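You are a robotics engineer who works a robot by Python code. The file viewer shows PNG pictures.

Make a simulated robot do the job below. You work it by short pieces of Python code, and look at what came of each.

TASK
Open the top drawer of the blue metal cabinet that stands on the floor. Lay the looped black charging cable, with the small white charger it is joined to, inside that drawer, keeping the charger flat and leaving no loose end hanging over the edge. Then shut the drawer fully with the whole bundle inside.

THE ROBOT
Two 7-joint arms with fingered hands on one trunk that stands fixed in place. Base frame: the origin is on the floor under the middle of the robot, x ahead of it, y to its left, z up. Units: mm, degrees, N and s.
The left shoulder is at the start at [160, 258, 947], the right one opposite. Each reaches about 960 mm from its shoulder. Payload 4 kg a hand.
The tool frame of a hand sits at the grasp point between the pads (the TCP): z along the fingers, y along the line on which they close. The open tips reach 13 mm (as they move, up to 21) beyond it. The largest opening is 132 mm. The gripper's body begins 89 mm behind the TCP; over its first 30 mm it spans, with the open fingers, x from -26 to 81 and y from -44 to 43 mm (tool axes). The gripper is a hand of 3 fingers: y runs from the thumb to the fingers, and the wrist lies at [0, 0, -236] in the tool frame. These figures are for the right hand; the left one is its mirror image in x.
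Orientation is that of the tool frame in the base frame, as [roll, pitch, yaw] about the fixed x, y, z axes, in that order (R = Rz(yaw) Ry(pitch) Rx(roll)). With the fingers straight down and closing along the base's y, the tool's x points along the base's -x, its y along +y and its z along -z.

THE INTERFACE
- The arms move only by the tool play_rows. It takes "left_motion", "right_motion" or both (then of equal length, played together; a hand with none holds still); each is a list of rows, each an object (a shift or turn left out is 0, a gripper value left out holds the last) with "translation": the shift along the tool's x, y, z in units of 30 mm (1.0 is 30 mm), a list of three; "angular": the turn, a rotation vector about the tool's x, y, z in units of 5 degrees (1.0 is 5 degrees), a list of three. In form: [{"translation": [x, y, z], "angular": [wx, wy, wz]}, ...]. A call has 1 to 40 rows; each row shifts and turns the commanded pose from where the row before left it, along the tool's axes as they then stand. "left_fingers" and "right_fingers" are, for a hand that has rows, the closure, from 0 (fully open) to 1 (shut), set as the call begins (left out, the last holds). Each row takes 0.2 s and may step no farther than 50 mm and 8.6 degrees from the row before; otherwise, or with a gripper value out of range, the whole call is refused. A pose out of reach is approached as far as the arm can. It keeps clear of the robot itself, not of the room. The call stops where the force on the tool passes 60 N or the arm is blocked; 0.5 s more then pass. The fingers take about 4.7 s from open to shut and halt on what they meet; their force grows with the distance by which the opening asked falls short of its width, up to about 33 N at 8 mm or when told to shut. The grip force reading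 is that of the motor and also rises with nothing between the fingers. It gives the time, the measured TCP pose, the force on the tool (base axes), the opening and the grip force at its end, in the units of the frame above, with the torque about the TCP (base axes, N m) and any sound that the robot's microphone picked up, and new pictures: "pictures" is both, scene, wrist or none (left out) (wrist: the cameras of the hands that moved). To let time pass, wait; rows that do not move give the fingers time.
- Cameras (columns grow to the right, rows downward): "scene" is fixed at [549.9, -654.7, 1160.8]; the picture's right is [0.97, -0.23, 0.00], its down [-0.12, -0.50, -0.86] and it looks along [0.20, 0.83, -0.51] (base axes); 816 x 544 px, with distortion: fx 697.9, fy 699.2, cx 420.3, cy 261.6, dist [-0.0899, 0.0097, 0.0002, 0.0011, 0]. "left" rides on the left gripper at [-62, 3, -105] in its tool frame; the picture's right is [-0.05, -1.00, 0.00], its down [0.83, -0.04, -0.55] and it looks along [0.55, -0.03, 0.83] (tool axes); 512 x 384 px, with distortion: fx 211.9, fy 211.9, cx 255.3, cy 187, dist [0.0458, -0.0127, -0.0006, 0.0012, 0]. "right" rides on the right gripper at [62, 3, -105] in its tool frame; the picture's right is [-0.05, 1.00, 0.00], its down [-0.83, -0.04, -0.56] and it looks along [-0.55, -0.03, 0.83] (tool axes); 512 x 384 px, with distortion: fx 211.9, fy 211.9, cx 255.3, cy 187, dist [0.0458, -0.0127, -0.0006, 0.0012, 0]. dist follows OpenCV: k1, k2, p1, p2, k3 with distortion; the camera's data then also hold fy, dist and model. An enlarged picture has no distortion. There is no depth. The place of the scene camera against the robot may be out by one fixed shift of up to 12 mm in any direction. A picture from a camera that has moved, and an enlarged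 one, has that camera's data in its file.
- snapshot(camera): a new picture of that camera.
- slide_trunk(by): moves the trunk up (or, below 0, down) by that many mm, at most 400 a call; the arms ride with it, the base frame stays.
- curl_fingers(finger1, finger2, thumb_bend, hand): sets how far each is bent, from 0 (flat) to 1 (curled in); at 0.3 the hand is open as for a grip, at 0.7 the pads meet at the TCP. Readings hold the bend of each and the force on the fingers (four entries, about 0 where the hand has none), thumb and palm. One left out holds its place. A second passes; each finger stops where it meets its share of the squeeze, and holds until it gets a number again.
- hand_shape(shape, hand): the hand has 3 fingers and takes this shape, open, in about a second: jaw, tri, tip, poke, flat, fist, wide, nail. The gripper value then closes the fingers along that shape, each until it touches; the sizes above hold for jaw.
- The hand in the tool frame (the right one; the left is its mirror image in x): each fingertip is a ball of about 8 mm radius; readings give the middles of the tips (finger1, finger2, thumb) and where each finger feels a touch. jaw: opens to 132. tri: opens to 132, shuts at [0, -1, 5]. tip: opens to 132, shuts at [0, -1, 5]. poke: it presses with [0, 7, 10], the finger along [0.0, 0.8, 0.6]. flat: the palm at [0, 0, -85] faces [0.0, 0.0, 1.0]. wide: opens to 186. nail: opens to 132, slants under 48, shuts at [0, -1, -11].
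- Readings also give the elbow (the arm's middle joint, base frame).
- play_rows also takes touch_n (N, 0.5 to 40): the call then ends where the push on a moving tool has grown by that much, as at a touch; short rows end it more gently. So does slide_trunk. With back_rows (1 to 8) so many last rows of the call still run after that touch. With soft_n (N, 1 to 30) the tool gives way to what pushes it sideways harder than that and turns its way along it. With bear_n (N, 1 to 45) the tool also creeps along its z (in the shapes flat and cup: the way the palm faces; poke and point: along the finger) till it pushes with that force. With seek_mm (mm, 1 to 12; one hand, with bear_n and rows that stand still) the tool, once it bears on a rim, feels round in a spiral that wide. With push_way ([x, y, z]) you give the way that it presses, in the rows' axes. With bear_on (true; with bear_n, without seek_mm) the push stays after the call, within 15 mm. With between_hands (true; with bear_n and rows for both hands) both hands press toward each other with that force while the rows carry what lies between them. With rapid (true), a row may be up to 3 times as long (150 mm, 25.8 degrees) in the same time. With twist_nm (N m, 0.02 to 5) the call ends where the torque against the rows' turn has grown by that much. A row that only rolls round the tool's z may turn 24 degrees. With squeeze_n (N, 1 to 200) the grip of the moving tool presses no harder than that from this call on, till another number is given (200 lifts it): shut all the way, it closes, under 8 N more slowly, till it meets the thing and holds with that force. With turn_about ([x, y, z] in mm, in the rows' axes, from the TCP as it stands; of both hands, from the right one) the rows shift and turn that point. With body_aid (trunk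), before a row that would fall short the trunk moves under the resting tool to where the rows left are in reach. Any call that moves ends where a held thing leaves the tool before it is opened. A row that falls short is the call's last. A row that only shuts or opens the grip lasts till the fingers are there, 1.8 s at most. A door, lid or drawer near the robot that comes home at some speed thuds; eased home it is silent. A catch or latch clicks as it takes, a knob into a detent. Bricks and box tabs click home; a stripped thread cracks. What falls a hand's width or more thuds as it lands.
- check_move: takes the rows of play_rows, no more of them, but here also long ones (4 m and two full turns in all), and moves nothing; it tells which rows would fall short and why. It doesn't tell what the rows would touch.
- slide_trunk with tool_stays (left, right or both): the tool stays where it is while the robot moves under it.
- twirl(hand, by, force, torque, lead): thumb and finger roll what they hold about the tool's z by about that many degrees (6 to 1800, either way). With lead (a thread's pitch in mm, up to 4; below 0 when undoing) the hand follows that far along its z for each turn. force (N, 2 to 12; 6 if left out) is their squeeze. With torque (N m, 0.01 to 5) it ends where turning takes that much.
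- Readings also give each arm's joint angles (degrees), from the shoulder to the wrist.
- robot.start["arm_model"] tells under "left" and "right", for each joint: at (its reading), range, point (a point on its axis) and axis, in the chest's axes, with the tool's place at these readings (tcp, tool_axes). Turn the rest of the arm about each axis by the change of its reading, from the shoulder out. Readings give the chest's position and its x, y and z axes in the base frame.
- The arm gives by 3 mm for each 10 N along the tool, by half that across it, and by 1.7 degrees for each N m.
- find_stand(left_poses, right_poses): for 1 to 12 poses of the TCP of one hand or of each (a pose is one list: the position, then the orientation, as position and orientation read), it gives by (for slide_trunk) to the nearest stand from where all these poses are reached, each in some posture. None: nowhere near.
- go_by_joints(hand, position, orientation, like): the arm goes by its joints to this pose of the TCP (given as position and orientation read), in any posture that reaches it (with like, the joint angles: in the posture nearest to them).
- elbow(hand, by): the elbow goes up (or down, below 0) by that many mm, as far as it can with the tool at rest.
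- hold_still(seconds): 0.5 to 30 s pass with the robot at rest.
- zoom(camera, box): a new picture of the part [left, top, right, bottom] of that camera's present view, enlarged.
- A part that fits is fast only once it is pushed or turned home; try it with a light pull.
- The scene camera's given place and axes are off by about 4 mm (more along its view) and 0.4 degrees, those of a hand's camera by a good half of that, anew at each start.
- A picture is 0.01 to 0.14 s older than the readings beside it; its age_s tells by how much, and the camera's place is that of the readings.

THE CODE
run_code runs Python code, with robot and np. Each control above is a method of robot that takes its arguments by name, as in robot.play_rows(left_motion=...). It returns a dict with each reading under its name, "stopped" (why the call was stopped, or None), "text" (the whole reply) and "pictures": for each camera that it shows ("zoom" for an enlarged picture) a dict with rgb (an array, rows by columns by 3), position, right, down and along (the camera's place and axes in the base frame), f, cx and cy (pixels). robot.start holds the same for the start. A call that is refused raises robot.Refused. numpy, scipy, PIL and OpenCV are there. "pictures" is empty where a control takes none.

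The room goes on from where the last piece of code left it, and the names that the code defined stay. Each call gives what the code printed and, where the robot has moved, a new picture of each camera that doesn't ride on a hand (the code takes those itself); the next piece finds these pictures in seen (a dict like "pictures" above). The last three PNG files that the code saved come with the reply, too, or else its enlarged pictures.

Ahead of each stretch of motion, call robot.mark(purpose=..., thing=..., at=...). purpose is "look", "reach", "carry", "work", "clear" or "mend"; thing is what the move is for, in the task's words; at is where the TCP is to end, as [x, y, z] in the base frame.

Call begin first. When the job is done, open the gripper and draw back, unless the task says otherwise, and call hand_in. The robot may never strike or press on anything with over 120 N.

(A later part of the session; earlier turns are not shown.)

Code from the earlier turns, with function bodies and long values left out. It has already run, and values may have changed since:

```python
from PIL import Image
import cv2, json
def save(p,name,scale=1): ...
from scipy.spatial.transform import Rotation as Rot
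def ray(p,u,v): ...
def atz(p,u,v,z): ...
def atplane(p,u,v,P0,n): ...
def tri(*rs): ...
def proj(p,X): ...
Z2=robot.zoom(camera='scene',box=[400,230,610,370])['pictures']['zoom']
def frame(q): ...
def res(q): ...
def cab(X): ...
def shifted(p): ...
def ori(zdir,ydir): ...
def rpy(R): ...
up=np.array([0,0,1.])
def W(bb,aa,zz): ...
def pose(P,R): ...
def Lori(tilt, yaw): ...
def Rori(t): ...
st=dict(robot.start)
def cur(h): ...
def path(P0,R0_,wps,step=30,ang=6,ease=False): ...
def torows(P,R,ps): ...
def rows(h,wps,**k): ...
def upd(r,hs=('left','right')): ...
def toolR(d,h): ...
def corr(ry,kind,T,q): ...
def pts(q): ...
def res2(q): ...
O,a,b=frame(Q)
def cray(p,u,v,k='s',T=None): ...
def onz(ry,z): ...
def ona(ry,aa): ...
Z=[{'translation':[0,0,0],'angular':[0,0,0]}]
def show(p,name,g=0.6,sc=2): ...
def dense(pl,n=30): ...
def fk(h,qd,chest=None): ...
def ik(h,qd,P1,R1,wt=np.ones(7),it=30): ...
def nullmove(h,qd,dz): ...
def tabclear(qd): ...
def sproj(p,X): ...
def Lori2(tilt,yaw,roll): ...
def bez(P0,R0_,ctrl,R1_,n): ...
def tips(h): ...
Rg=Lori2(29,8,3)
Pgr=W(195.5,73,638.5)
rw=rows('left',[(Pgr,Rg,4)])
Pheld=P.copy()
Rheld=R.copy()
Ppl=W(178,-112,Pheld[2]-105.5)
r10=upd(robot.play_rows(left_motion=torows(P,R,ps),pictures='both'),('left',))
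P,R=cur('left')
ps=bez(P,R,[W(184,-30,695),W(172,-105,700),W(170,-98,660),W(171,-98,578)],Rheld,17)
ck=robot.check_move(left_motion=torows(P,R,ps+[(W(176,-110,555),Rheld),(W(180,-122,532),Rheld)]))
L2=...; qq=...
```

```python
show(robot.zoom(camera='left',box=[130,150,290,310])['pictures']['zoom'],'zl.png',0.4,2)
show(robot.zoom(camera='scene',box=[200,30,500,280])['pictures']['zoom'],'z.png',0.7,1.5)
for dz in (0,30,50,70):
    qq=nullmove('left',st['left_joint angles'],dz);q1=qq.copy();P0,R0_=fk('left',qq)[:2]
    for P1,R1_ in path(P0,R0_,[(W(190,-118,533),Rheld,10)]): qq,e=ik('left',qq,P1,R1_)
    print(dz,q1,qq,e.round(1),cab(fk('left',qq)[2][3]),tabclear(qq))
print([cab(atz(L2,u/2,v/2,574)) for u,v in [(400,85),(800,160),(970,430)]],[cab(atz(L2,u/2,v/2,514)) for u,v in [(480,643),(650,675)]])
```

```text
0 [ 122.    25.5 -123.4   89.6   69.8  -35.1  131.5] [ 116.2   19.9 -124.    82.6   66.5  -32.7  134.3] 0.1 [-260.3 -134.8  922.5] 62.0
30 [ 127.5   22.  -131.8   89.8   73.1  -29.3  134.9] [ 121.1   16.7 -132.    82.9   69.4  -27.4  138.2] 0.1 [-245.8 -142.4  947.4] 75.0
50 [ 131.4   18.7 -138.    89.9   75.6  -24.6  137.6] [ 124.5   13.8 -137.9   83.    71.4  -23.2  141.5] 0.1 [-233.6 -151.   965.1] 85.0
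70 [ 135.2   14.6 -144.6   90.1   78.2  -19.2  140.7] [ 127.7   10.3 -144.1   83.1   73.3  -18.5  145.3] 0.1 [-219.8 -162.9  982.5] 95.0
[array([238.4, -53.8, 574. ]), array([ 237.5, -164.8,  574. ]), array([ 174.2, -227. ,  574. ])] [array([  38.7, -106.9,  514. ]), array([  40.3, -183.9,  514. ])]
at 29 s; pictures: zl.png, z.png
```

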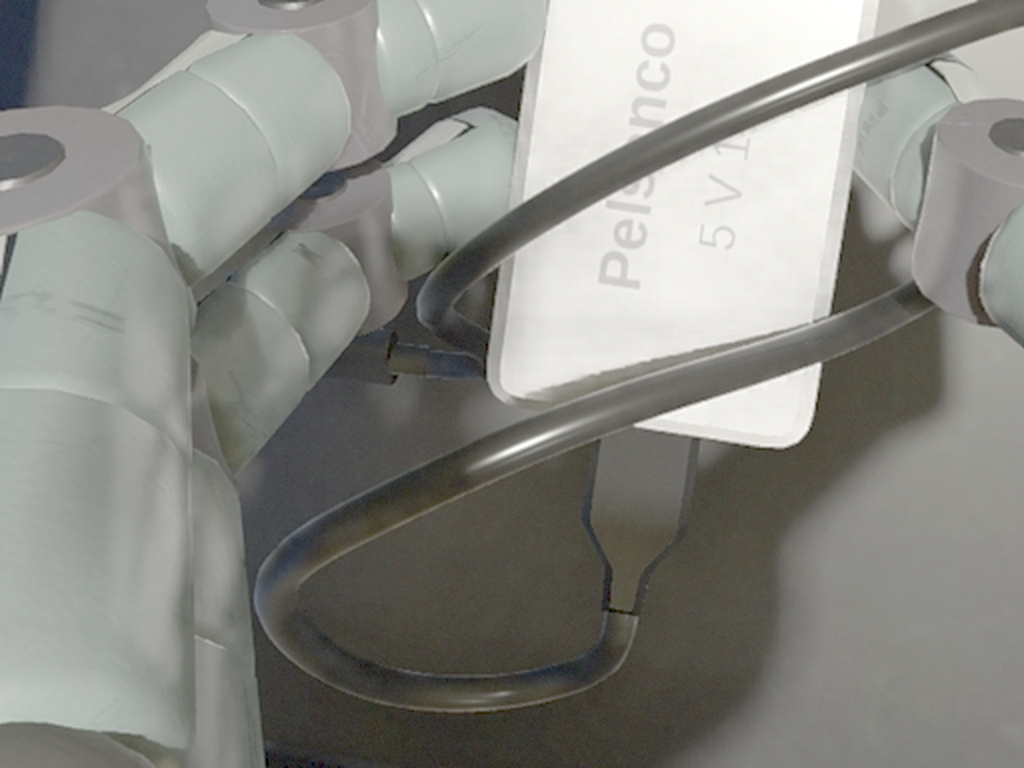

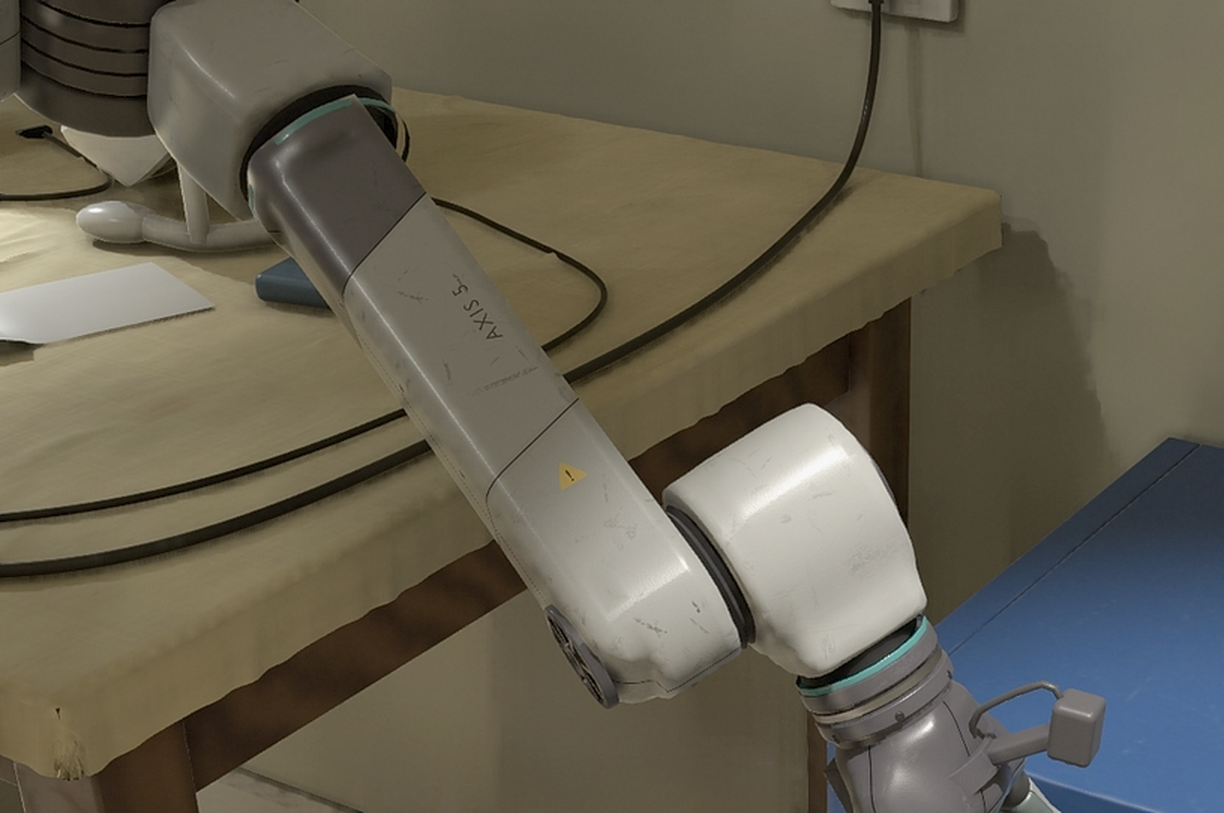

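```python
Z13=robot.zoom(camera='scene',box=[200,30,500,280])['pictures']['zoom']
im=cv2.resize((255*(Z13['rgb']/255.)**0.7).astype(np.uint8),None,fx=1.5,fy=1.5,interpolation=cv2.INTER_CUBIC)
P,R,ps,ax=fk('left',st['left_joint angles'])
def cd(v): return np.array([v@b,v@a,v[2]])
print('j5',(cd(ax[4])*100),'j6',cd(ax[5])*100,[cab(p) for p in ps[3:]])
def line(X,Y,c): 
    u=sproj(Z13,np.array([X,Y]))*1.5;cv2.line(im,tuple(int(v) for v in u[0]),tuple(int(v) for v in u[1]),c,1);cv2.circle(im,tuple(int(v) for v in u[1]),4,c,-1)
line(ps[3],ps[4],(255,0,0));line(ps[4],ps[5],(255,0,0))
for d in (30,60,90,120): line(ps[5],ps[5]+ax[5]*d,(0,255,0))
for d in (100,200,300): line(ps[4],ps[4]-ax[4]*d,(0,0,255))
line(W(-105,-345,760),W(-105,380,760),(255,255,0))
Image.fromarray(im).save('z.png')
```

```text
j5 [-81.9  24.2  52. ] j6 [-46.9 -80.4 -36.5] [array([-289.5, -119.2,  955.4]), array([-181.5, -118.2,  895.8]), array([  56.4, -127. ,  787.9]), array([  82.9, -120.7,  740.2])]
at 29 s; pictures: z.png
```

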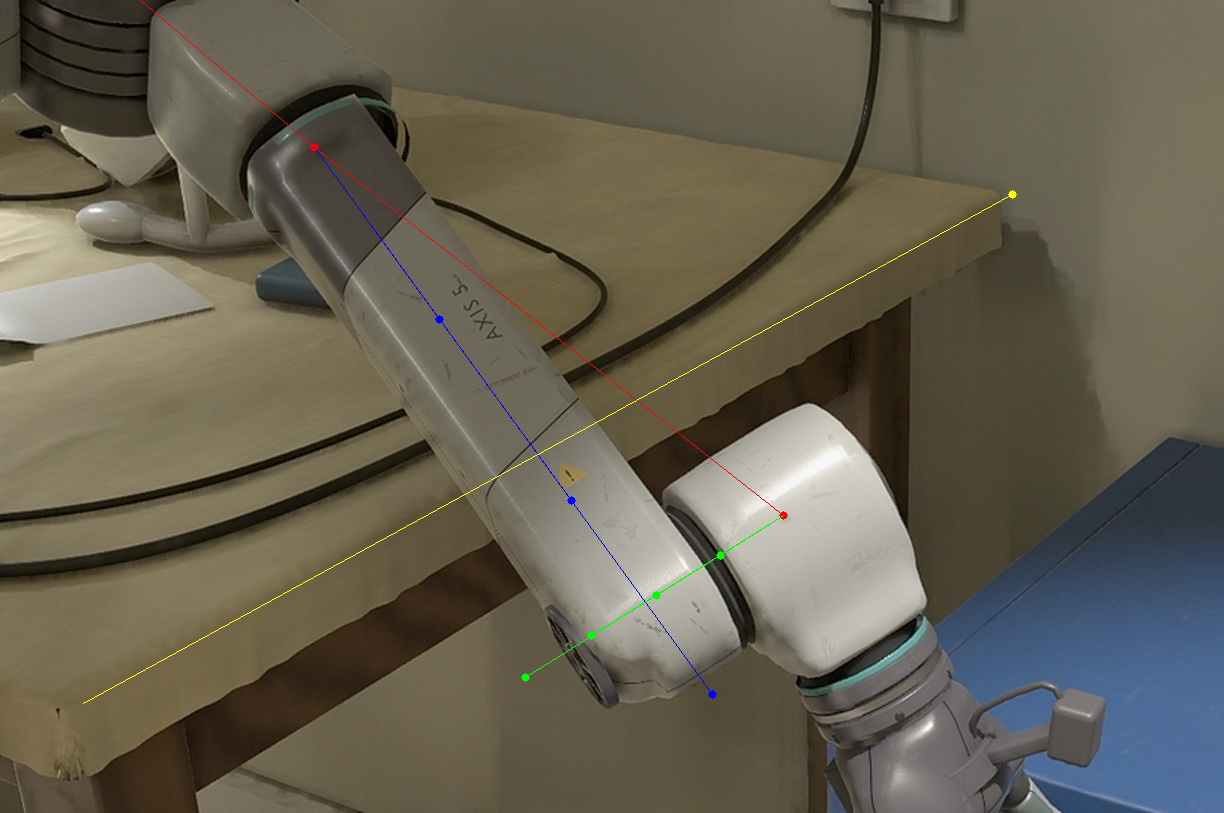

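```python
def tabclear2(qd):
    P,R,ps,ax=fk('left',qd);n=np.cross(ax[4],ax[5])
    X=np.array([cab(ps[4]-ax[4]*d+ax[5]*i*20+n*j*20) for d in np.linspace(0,270,28) for i in(-1,1) for j in(-1,1)])
    d=np.stack([np.maximum(X[:,0]+105,0),np.maximum(X[:,2]-762,0)],1)
    return (np.linalg.norm(d,axis=1).min()-15).round()
print(tabclear2(st['left_joint angles']))
for dz in (0,40,60,75):
  q1=nullmove('left',st['left_joint angles'],dz)
  for yw,bb,aa in ((-15,190,-118),(0,190,-118),(0,197,-130),(15,190,-118),(25,190,-118)):
    qq=q1.copy();P0,R0_=fk('left',qq)[:2]
    for P1,R1_ in path(P0,R0_,[(W(bb,aa,537),Rot.from_euler('z',yw,degrees=True).as_matrix()@Rheld,10)]): qq,e=ik('left',qq,P1,R1_)
    print(dz,yw,bb,aa,qq,e.round(1),cab(fk('left',qq)[2][3]),tabclear2(qq))
```

```text
29.0
0 -15 190 -118 [ 116.9   20.5 -122.3   80.2   84.2  -29.5  104. ] 0.0 [-263.  -132.9  927.3] 20.0
0 0 190 -118 [ 116.6   20.  -123.9   83.1   66.8  -33.   134.1] 0.0 [-261.1 -134.1  925.1] 8.0
0 0 197 -130 [ 116.4   18.7 -123.7   82.9   65.9  -33.6  135.7] 0.1 [-254.4 -138.1  923.7] 11.0
0 15 190 -118 [ 115.2   18.3 -122.8   83.3   58.1  -41.1  155.1] 0.0 [-252.5 -139.8  917.4] 6.0
0 25 190 -118 [ 114.4   16.3 -122.    82.4   56.2  -47.   165.9] 0.0 [-242.4 -146.6  913. ] 10.0
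40 -15 190 -118 [ 122.5   16.6 -131.5   80.3   91.4  -23.4  104.5] 0.0 [-245.1 -142.9  955.7] 34.0
40 0 190 -118 [ 123.3   15.4 -134.9   83.4   70.8  -25.5  139.6] 0.0 [-240.6 -146.   959.3] 22.0
40 0 197 -130 [ 123.    14.2 -134.5   83.2   70.   -26.2  141.2] 0.1 [-234.4 -150.1  957.9] 26.0
40 15 190 -118 [ 121.8   14.2 -133.2   83.7   62.   -34.4  160.9] 0.0 [-233.8 -150.4  951.6] 22.0
40 25 190 -118 [ 121.1   12.3 -132.2   82.9   60.9  -40.5  171.3] 0.0 [-224.3 -157.1  947.6] 28.0
60 -15 190 -118 [ 124.7   14.5 -135.4   80.2   95.4  -20.6  104.1] 0.0 [-236.2 -149.4  967.6] 41.0
60 0 190 -118 [ 126.5   12.3 -140.7   83.5   72.8  -21.2  142.9] 0.0 [-228.1 -155.9  976.4] 29.0
60 0 197 -130 [ 126.2   11.2 -140.2   83.3   71.9  -22.   144.5] 0.1 [-222.3 -160.   975. ] 33.0
60 15 190 -118 [ 125.    11.5 -138.5   83.9   63.8  -30.6  164.2] 0.1 [-222.9 -159.   968.4] 30.0
60 25 190 -118 [ 122.    11.6 -133.6   82.9   61.5  -39.5  172. ] 0.4 [-221.5 -159.3  952.4] 30.0
75 -15 190 -118 [ 126.2   12.9 -137.9   80.2   98.5  -18.9  103.3] 0.0 [-229.8 -154.5  975.2] 46.0
75 0 190 -118 [ 129.1    9.3 -145.7   83.6   74.2  -17.3  146.1] 0.0 [-216.6 -166.5  990.1] 35.0
75 0 197 -130 [ 128.8    8.2 -145.1   83.4   73.3  -18.1  147.7] 0.1 [-211.2 -170.6  988.6] 39.0
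75 15 190 -118 [ 127.5    9.  -142.9   84.    65.1  -27.3  167.1] 0.1 [-213.3 -167.9  981.5] 36.0
75 25 190 -118 [ 122.    11.6 -133.6   82.9   61.5  -39.5  172. ] 0.4 [-221.5 -159.3  952.4] 30.0
at 29 s; pictures: none, as the robot has not moved
```

```python
Rpl=Rot.from_euler('z',-12,degrees=True).as_matrix()@Rheld;Ppl=W(192,-125,534)
robot.mark(purpose='carry',thing='white charger with its black cable',at=[float(v) for v in Ppl])
r12=upd(robot.elbow(hand='left',by=55),('left',));print('clear',tabclear2(st['left_joint angles']))
if r12['stopped'] is None and st['left_elbow'][2]>985:
    P,R=cur('left')
    ps=bez(P,R,[W(184,-114,560),W(191,-124,544)],Rpl,6)
    r13=upd(robot.play_rows(left_motion=torows(P,R,ps),pictures='both'),('left',));print('clear',tabclear2(st['left_joint angles']))
    show(r13['pictures']['left'],'l.png',0.5)
    show(robot.zoom(camera='scene',box=[400,280,560,430])['pictures']['zoom'],'z.png',0.55,1.5)
```

```text
stopped: None clock 30.4 chest [132.1, -0.1, 962.8]
left cab [173.8 -97.2 576. ] {'position': [823.1, 68.1, 576.0], 'orientation': [176.4, 29.0, 141.3], 'ft_force': [-0.3, -0.4, -0.5], 'torque': [-0.02, 0.01, 0.03], 'finger_gap': 35.1, 'gripper_force': 9.0, 'shape': 'jaw', 'bend': [0.59, 0.58, 0.6], 'finger forces': [4.5, 4.3, 0.1, 0.0, 9.1, 0.0], 'fingertips': [[-12.8, 26.3, 4.7], [12.8, 28.1, 4.6], [-0.1, -25.1, 3.6]], 'touch': [[-11.0, 21.1, 4.1], [13.0, 22.5, 4.8], [-0.1, -18.6, 5.8]], 'joint angles': [132.6, 17.0, -140.2, 89.5, 77.0, -23.1, 138.1], 'elbow': [485.7, 340.1, 1010.6]}
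{'trunk travel left (down, up)': [-27.0, 434.0]}
clear 45.0
stopped: None clock 32.1 chest [131.5, -0.6, 962.7]
left cab [ 191.6 -123.2  544.9] {'position': [817.3, 37.1, 544.9], 'orientation': [176.5, 29.2, 129.6], 'ft_force': [-0.4, -0.2, -0.7], 'torque': [-0.04, 0.0, -0.03], 'finger_gap': 35.1, 'gripper_force': 8.0, 'shape': 'jaw', 'bend': [0.59, 0.58, 0.6], 'finger forces': [4.4, 4.4, 0.0, 0.0, 9.0, 0.1], 'fingertips': [[-12.8, 26.3, 4.7], [12.8, 28.1, 4.6], [-0.1, -25.1, 3.6]], 'touch': [[-11.0, 20.9, 4.9], [11.4, 22.0, 5.3], [-0.3, -19.2, 4.6]], 'joint angles': [122.4, 19.1, -128.8, 84.4, 80.5, -26.5, 116.2], 'elbow': [489.2, 346.1, 954.5], "joints allow a turn about the tool's z of": [280.0, -60.0]}
{'trunk travel left (down, up)': [-27.0, 434.0]}
clear 29.0
at 32 s; pictures: scene, l.png, z.png
```

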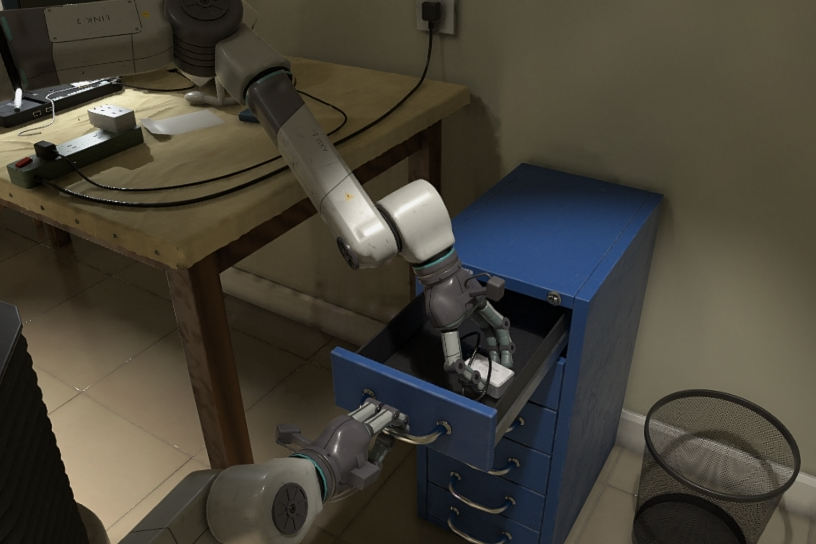

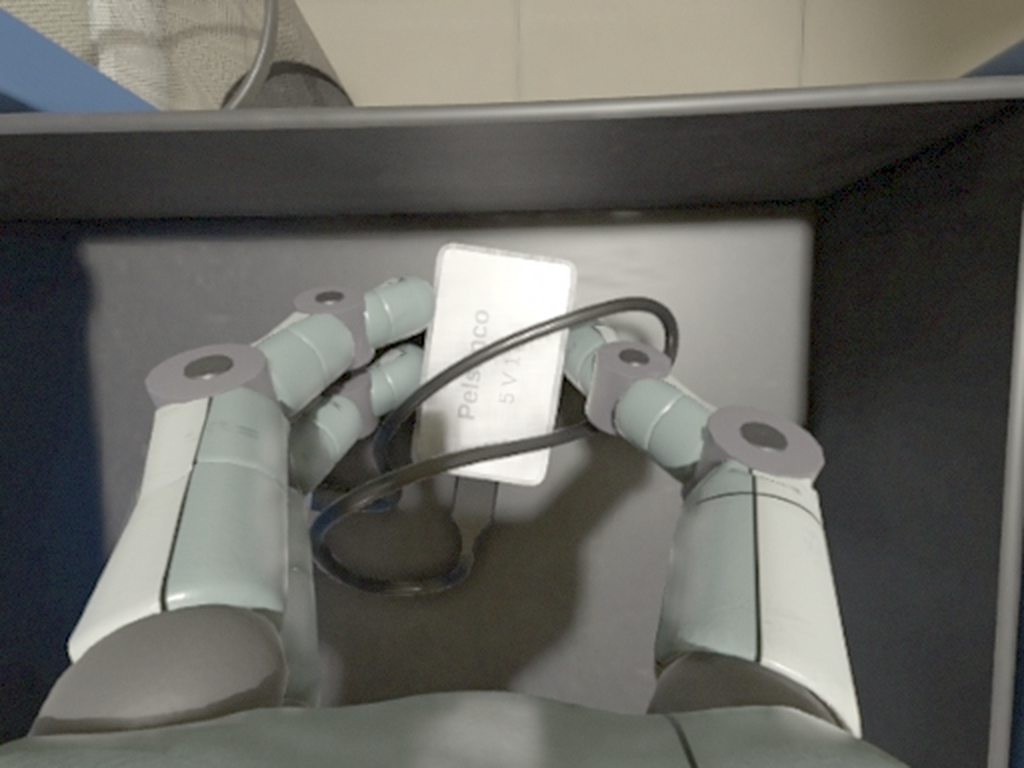

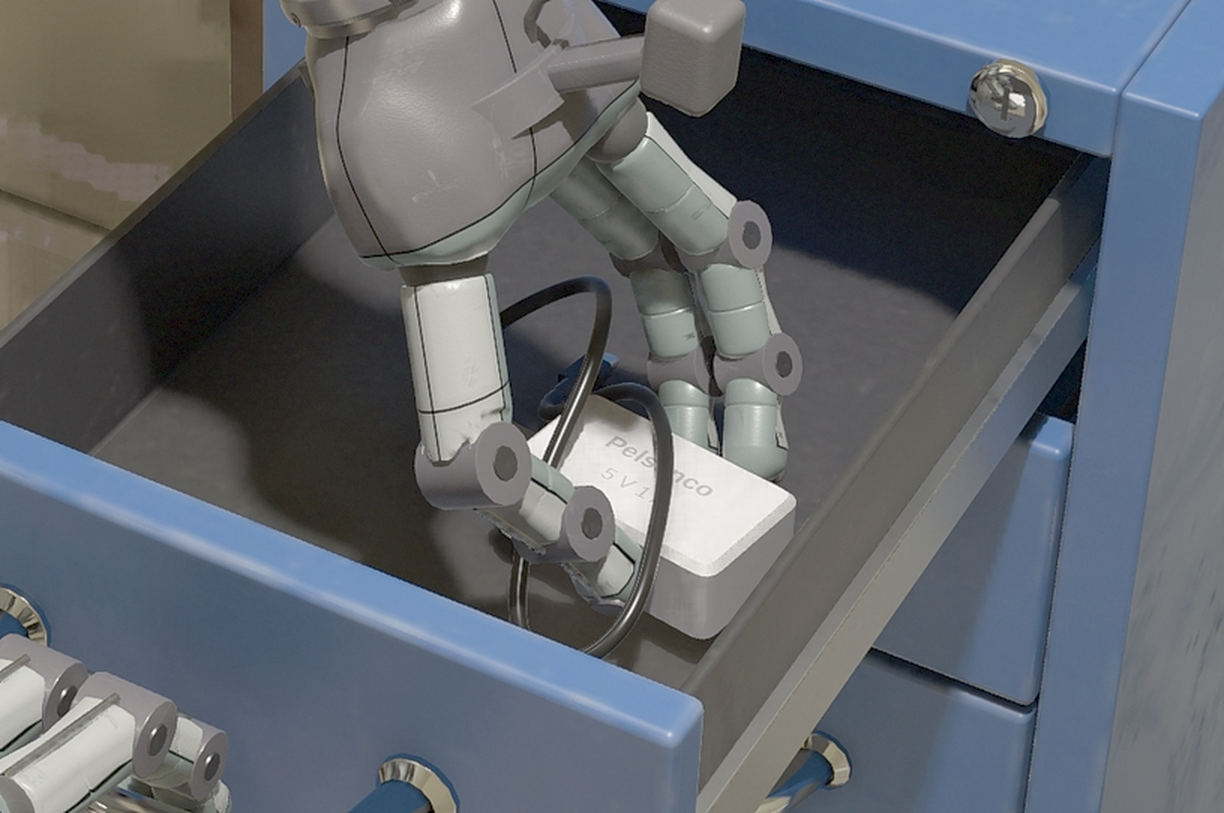

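```python
P,R=cur('left')
r14=upd(robot.play_rows(left_motion=rows('left',[(W(193,-124,529),Rot.from_euler('z',-2,degrees=True).as_matrix()@R,7)]),touch_n=1.5,pictures='both'),('left',));print('clear',tabclear2(st['left_joint angles']))
show(r14['pictures']['left'],'l.png',0.5)
show(robot.zoom(camera='scene',box=[400,280,560,430])['pictures']['zoom'],'z.png',0.55,1.5)
```

```text
stopped: stopped in row 7 (left hand): the force on the tool changed by as much as was asked; the commanded pose now lies on the row's line, as far along as the tool got clock 34.1 chest [131.8, -0.3, 964.8]
left cab [ 192.7 -125.5  533.5] {'position': [816.4, 34.7, 533.5], 'orientation': [176.5, 29.3, 128.1], 'ft_force': [-0.3, -0.3, 0.7], 'torque': [0.01, -0.02, -0.02], 'finger_gap': 35.8, 'gripper_force': 8.8, 'shape': 'jaw', 'bend': [0.59, 0.58, 0.6], 'finger forces': [4.5, 5.5, 0.1, 0.0, 9.2, 0.1], 'fingertips': [[-12.8, 26.3, 4.7], [12.8, 28.1, 4.6], [-0.1, -25.1, 3.6]], 'touch': [[-10.4, 20.8, 5.1], [13.0, 23.0, 6.0], [-0.1, -19.5, 5.0]], 'joint angles': [118.4, 20.0, -124.8, 82.5, 79.6, -28.2, 111.9], 'elbow': [487.9, 350.8, 935.7], "joints allow a turn about the tool's z of": [280.0, -70.0]}
{'trunk travel left (down, up)': [-28.0, 434.0], 'stopped in row 7 (left hand)': "the force on the tool changed by as much as was asked; the commanded pose now lies on the row's line, as far along as the tool got"}
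clear 20.0
at 34 s; pictures: scene, l.png, z.png
```

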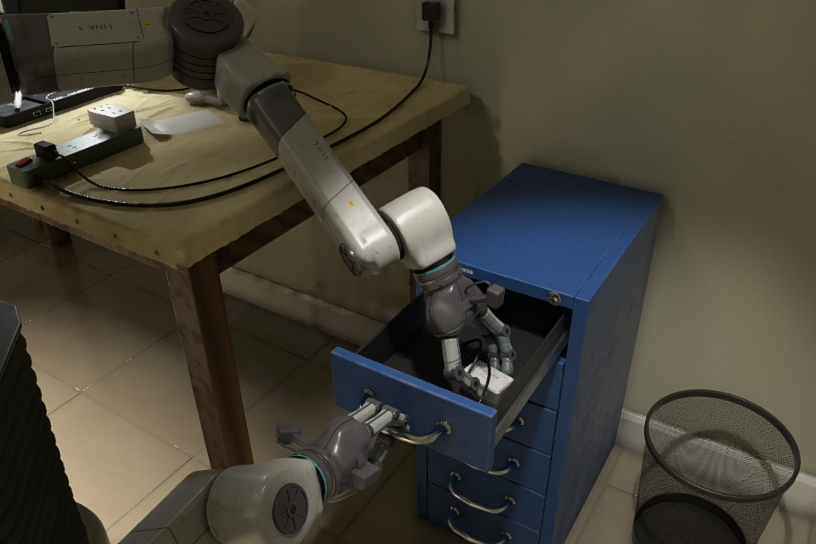

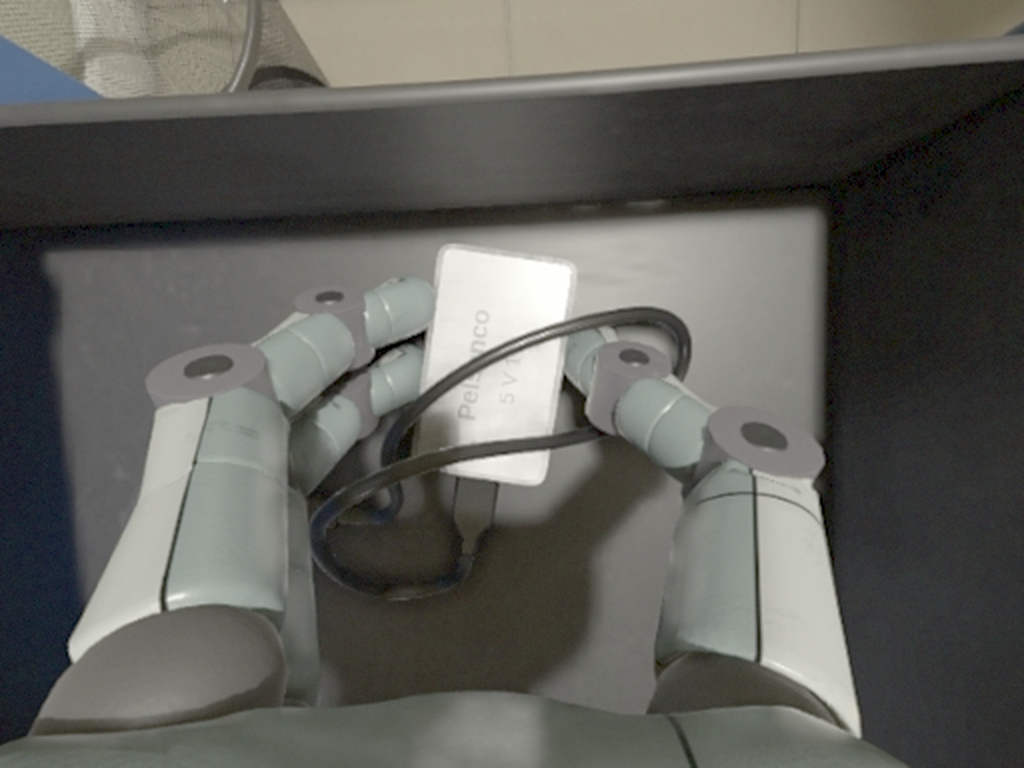

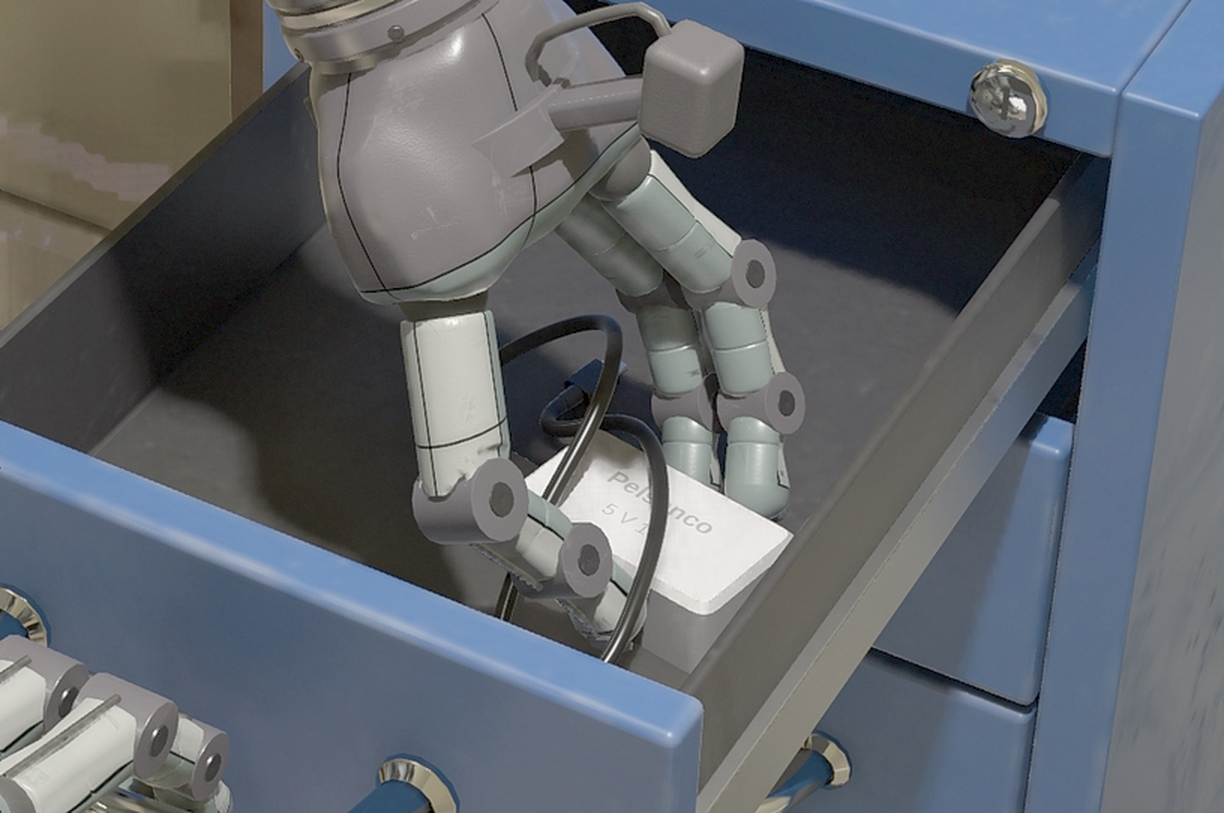

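```python
P,R=cur('left');Pup=W(150,-110,780)
robot.mark(purpose='clear',thing='white charger with its black cable',at=[float(v) for v in Pup])
r15=upd(robot.play_rows(left_motion=Z,left_fingers=0.55,pictures='wrist'),('left',))
show(r15['pictures']['left'],'l0.png',0.5)
```

```text
stopped: None clock 35.8 chest [131.9, -0.2, 964.7]
left cab [ 193.  -125.3  533.3] {'position': [816.8, 34.6, 533.3], 'orientation': [176.6, 29.3, 127.6], 'ft_force': [0.2, -0.8, -0.2], 'mean force': [-0.38, -0.03, 0.82], 'torque': [-0.02, 0.0, -0.04], 'finger_gap': 58.6, 'gripper_force': 0.1, 'shape': 'jaw', 'bend': [0.52, 0.52, 0.53], 'finger forces': [0.0, 0.2, 0.0, 0.0, 0.0, 0.1], 'fingertips': [[-11.6, 37.6, 5.8], [12.8, 37.9, 5.6], [-0.2, -39.3, 4.0]], 'joint angles': [118.3, 20.0, -124.6, 82.2, 80.7, -28.3, 110.4], 'elbow': [488.0, 350.4, 935.5], "joints allow a turn about the tool's z of": [280.0, -70.0]}
{'trunk travel left (down, up)': [-28.0, 434.0]}
at 36 s; pictures: scene, l0.png
```

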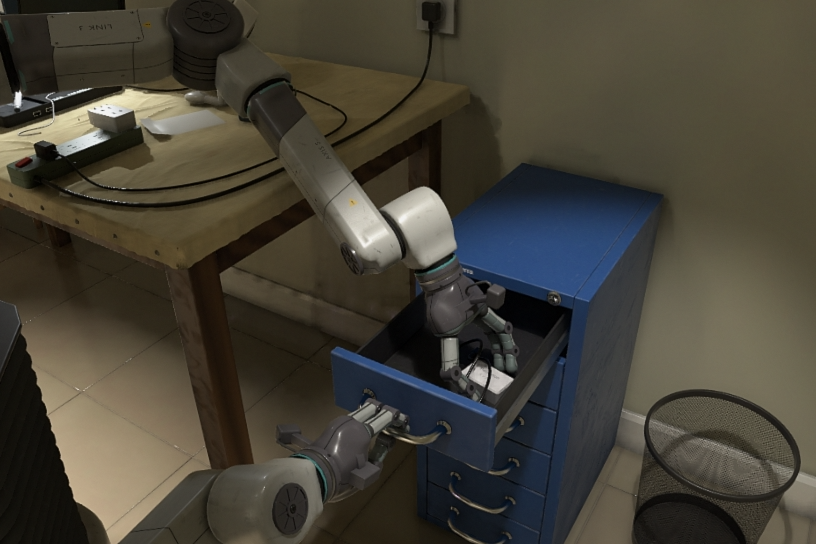

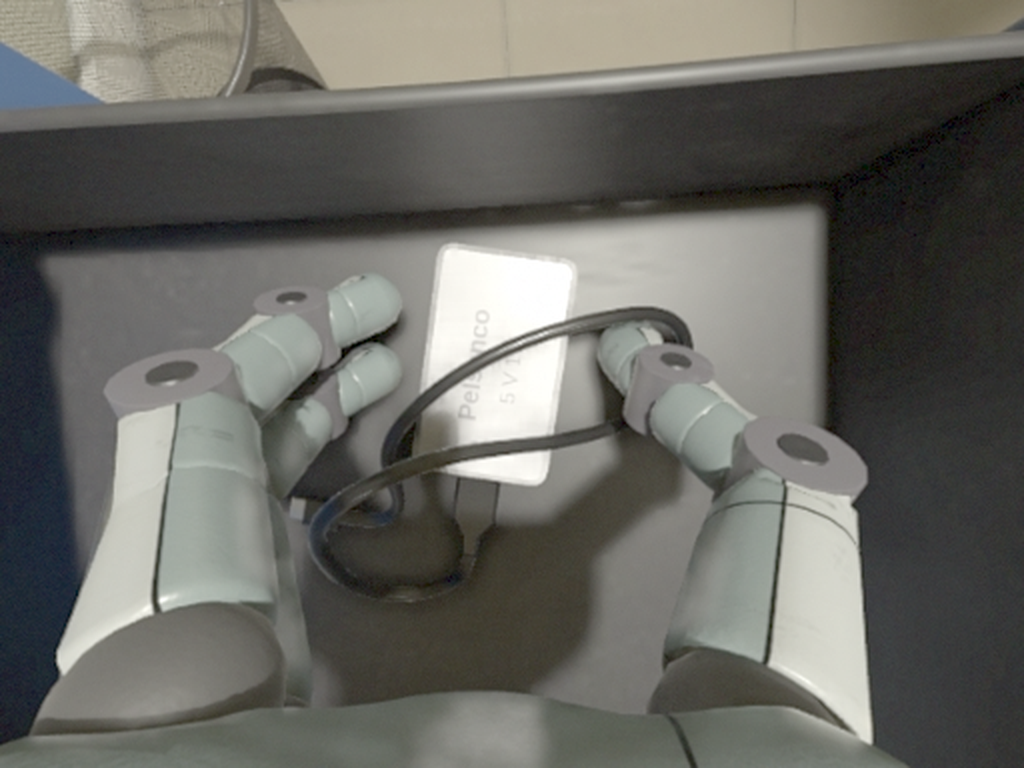

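```python
P,R=cur('left')
ps=[(P+up*dz-b*db,R) for dz,db in [(5,2.5),(12,4.5),(22,6),(36,6.5),(54,7),(78,9),(108,13),(140,19),(172,26),(202,33),(226,38),(241,42)]]+[(Pup,R)]
ps=[(p+a*15*max(0,(p[2]-P[2]-54)/193) if i<12 else p,R_) for i,(p,R_) in enumerate(ps)]
ck=robot.check_move(left_motion=torows(P,R,ps));print(ck['text'])
if ck['text'].startswith('every'):
    r16=upd(robot.play_rows(left_motion=torows(P,R,ps),pictures='both'))
    L3=r16['pictures']['left'];c=proj(L3,W(160,-125,530))[0]
    ZL3=robot.zoom(camera='left',box=[int(c[0]-80),int(c[1]-60),int(c[0]+80),int(c[1]+60)])['pictures']['zoom'];show(ZL3,'zl.png',0.5)
    Z14=robot.zoom(camera='scene',box=[400,300,560,430])['pictures']['zoom'];show(Z14,'z.png',0.5,1.5)
```

```text
every row is in reach
left fingertips at the last pose, as now bent (base frame): [[834.0, 91.0, 783.0], [821.0, 108.0, 772.0], [768.0, 51.0, 775.0]]
stopped: None clock 38.7 chest [131.9, -0.1, 962.8]
left cab [ 148.5 -108.3  780.9] {'position': [797.3, 78.1, 780.9], 'orientation': [176.4, 29.2, 127.6], 'ft_force': [-1.8, 0.4, -0.5], 'torque': [-0.02, 0.0, 0.03], 'finger_gap': 58.3, 'gripper_force': 0.1, 'shape': 'jaw', 'bend': [0.52, 0.52, 0.53], 'finger forces': [0.1, 0.1, 0.0, 0.1, 0.0, 0.0], 'fingertips': [[-11.6, 37.6, 5.8], [12.8, 37.9, 5.6], [-0.2, -39.3, 4.0]], 'joint angles': [141.5, 34.3, -114.5, 99.2, 99.3, -48.6, 101.3], 'elbow': [435.9, 426.0, 1053.6], "joints allow a turn about the tool's z of": [270.0, -70.0]}
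right cab [ 138.2 -276.2  545.2] {'position': [671.4, -33.4, 545.2], 'orientation': [110.0, 0.0, 135.1], 'ft_force': [0.8, 0.0, 0.8], 'torque': [0.06, -0.05, -0.02], 'finger_gap': 0.0, 'gripper_force': 33.0, 'shape': 'jaw', 'bend': [0.74, 0.74, 0.74], 'finger forces': [0.1, 0.1, 0.1, 0.0, 0.0, 0.0], 'fingertips': [[11.9, -0.4, 2.6], [-11.9, -0.7, 1.9], [-0.1, -1.5, 0.9]], 'joint angles': [35.5, 35.5, -50.5, 108.8, 5.9, -16.7, 23.6], 'elbow': [220.3, -435.0, 662.4]}
{'trunk travel left (down, up)': [-28.0, 434.0]}
at 39 s; pictures: scene, zl.png, z.png
```

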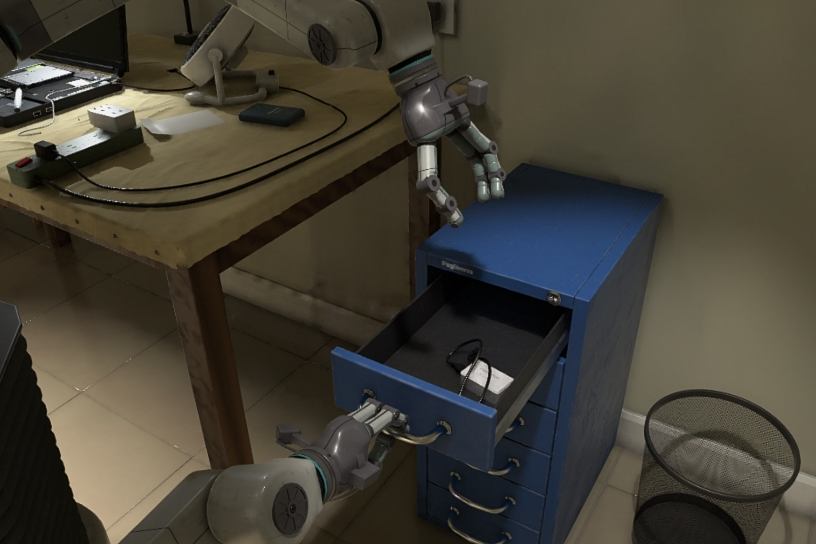

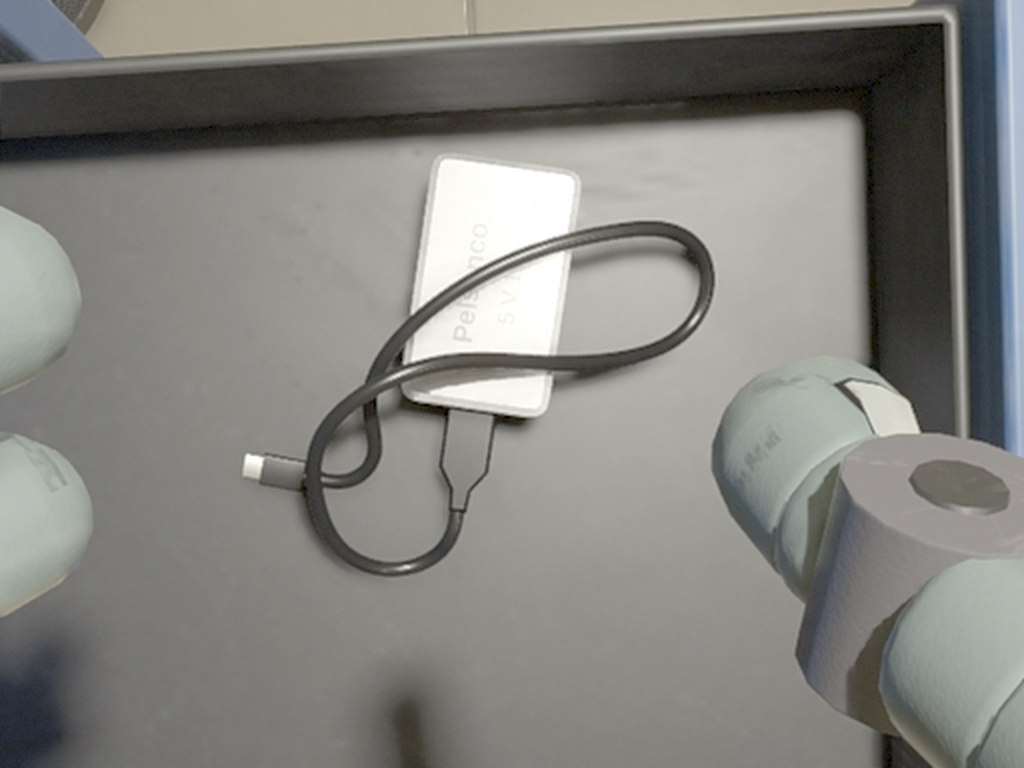

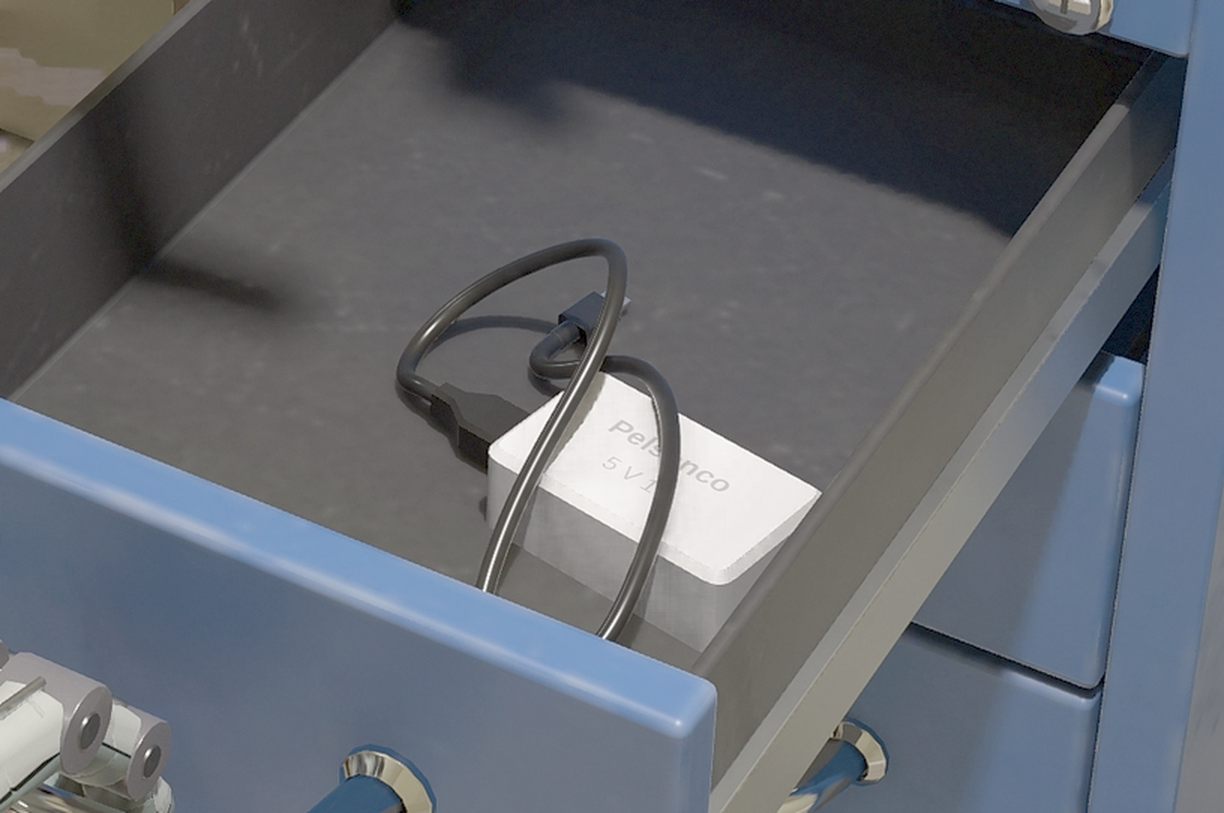

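```python
print('arch top',cab(tri(cray(Z14,615/1.5,258/1.5),ray(ZL3,330/2,425/2))[0]))
P,R=cur('right');Pend=W(139.5,-12,547)
robot.mark(purpose='work',thing='top drawer',at=[float(v) for v in Pend])
ds=np.cumsum([4,6,6,6,7,9,12,15,17,18,18,18,18,18,17,15,13,10,7,5]);P1=W(139.5,-37,547)
ps=[(P+(P1-P)*d/ds[-1],R) for d in ds]
ck=robot.check_move(right_motion=torows(P,R,ps+[(W(139.5,-2,547),R)]));print(ck['text'])
if ck['text'].startswith('every'):
    r17=upd(robot.play_rows(right_motion=torows(P,R,ps),soft_n=8,pictures='both'),('right',))
    show(r17['pictures']['right'],'r.png',0.7)
    show(robot.zoom(camera='scene',box=[400,230,610,370])['pictures']['zoom'],'z.png',0.7,1.5)
```

```text
arch top [153.5 -74.9 549.1]
every row is in reach
right fingertips at the last pose, as now bent (base frame): [[859.0, 169.0, 547.0], [876.0, 152.0, 547.0], [866.0, 160.0, 547.0]]
stopped: None clock 43.2 chest [131.7, 1.3, 962.8]
right cab [140.3 -37.6 549.1] {'position': [841.5, 133.9, 549.1], 'orientation': [109.9, 0.1, 135.1], 'ft_force': [-2.2, -1.1, 0.1], 'torque': [0.04, -0.01, 0.01], 'finger_gap': 0.0, 'gripper_force': 32.8, 'shape': 'jaw', 'bend': [0.74, 0.74, 0.74], 'finger forces': [0.1, 0.1, 0.1, 0.0, 1.5, 0.1], 'fingertips': [[11.9, -0.4, 2.6], [-11.9, -0.7, 1.9], [-0.1, -2.7, -0.3]], 'touch': [None, None, [-0.4, -11.5, -25.8]], 'joint angles': [64.4, 3.4, -59.9, 64.2, 16.2, -13.9, 17.6], 'elbow': [378.7, -251.9, 683.7], "joints allow a turn about the tool's z of": [110.0, -290.0]}
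{'trunk travel left (down, up)': [-28.0, 434.0]}
at 43 s; pictures: scene, r.png, z.png
```

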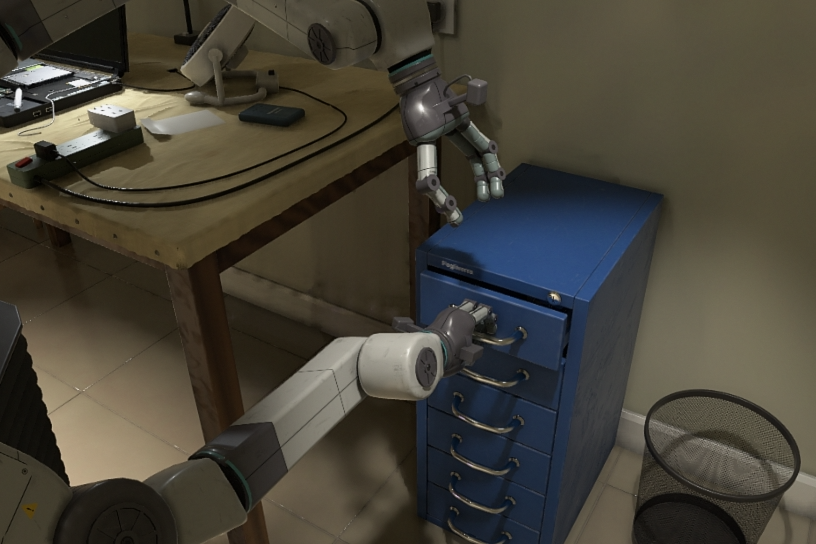

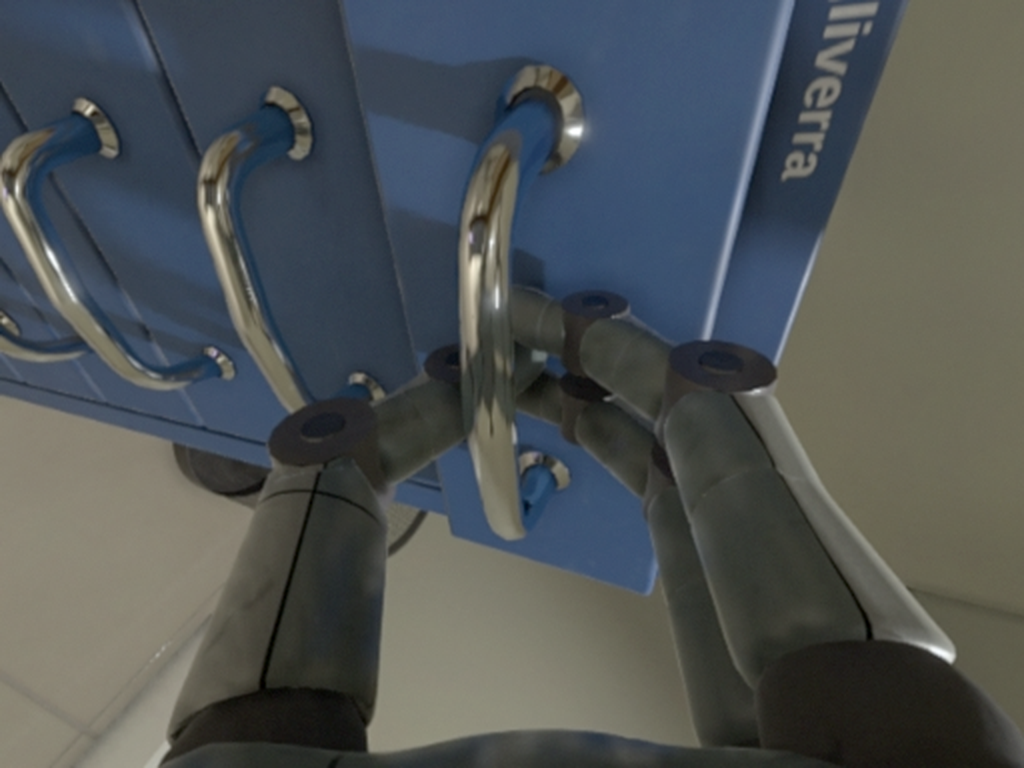

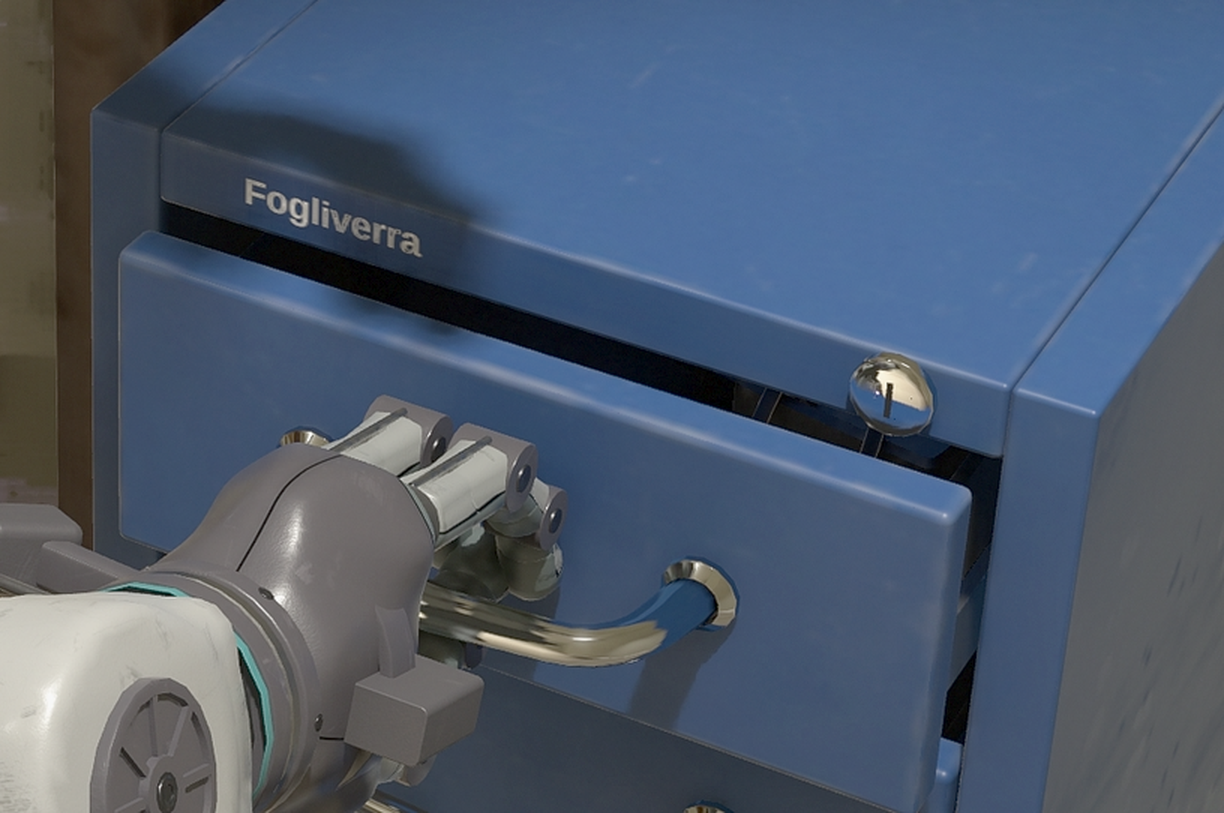

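```python
P,R=cur('right')
r18=upd(robot.play_rows(right_motion=rows('right',[(W(140,-3,545),R,10)]),touch_n=10,pictures='both'),('right',))
show(r18['pictures']['right'],'r.png',0.7)
Z15=robot.zoom(camera='scene',box=[400,230,610,370])['pictures']['zoom'];show(Z15,'z.png',0.7,1.5)
def shift(A,B,box):
    x0,y0,x1,y1=box;t=A['rgb'][y0:y1,x0:x1];m=cv2.matchTemplate(B['rgb'][y0-25:y1+25,x0-25:x1+25],t,cv2.TM_CCOEFF_NORMED);_,mx,_,l=cv2.minMaxLoc(m);return l[0]-25,l[1]-25,round(mx,2)
print('handle post',shift(Z2,Z15,(468,335,525,392)),'lock',shift(Z2,Z15,(560,230,630,295)))
```

```text
stopped: stopped in row 10 (right hand): the force on the tool changed by as much as was asked; the commanded pose now lies on the row's line, as far along as the tool got clock 45.7 chest [131.7, 1.3, 962.7]
right cab [139.9 -11.8 543.5] {'position': [859.5, 152.4, 543.5], 'orientation': [110.2, 0.1, 135.0], 'ft_force': [-2.8, -1.1, -0.3], 'torque': [0.02, 0.02, -0.05], 'finger_gap': 0.0, 'gripper_force': 33.2, 'shape': 'jaw', 'bend': [0.75, 0.75, 0.77], 'finger forces': [0.1, 0.1, 0.1, 0.0, 0.1, 0.0], 'fingertips': [[12.2, -1.8, 1.4], [-12.1, -1.6, 1.9], [0.2, 1.4, -0.9]], 'joint angles': [68.3, -1.1, -61.5, 55.5, 19.2, -11.0, 16.4], 'elbow': [396.5, -224.4, 698.6], "joints allow a turn about the tool's z of": [110.0, -270.0]}
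{'trunk travel left (down, up)': [-27.0, 435.0], 'heard': 'click', 'stopped in row 10 (right hand)': "the force on the tool changed by as much as was asked; the commanded pose now lies on the row's line, as far along as the tool got"}
handle post (0, 0, 0.92) lock (0, 0, 0.92)
at 46 s; pictures: scene, r.png, z.png
```

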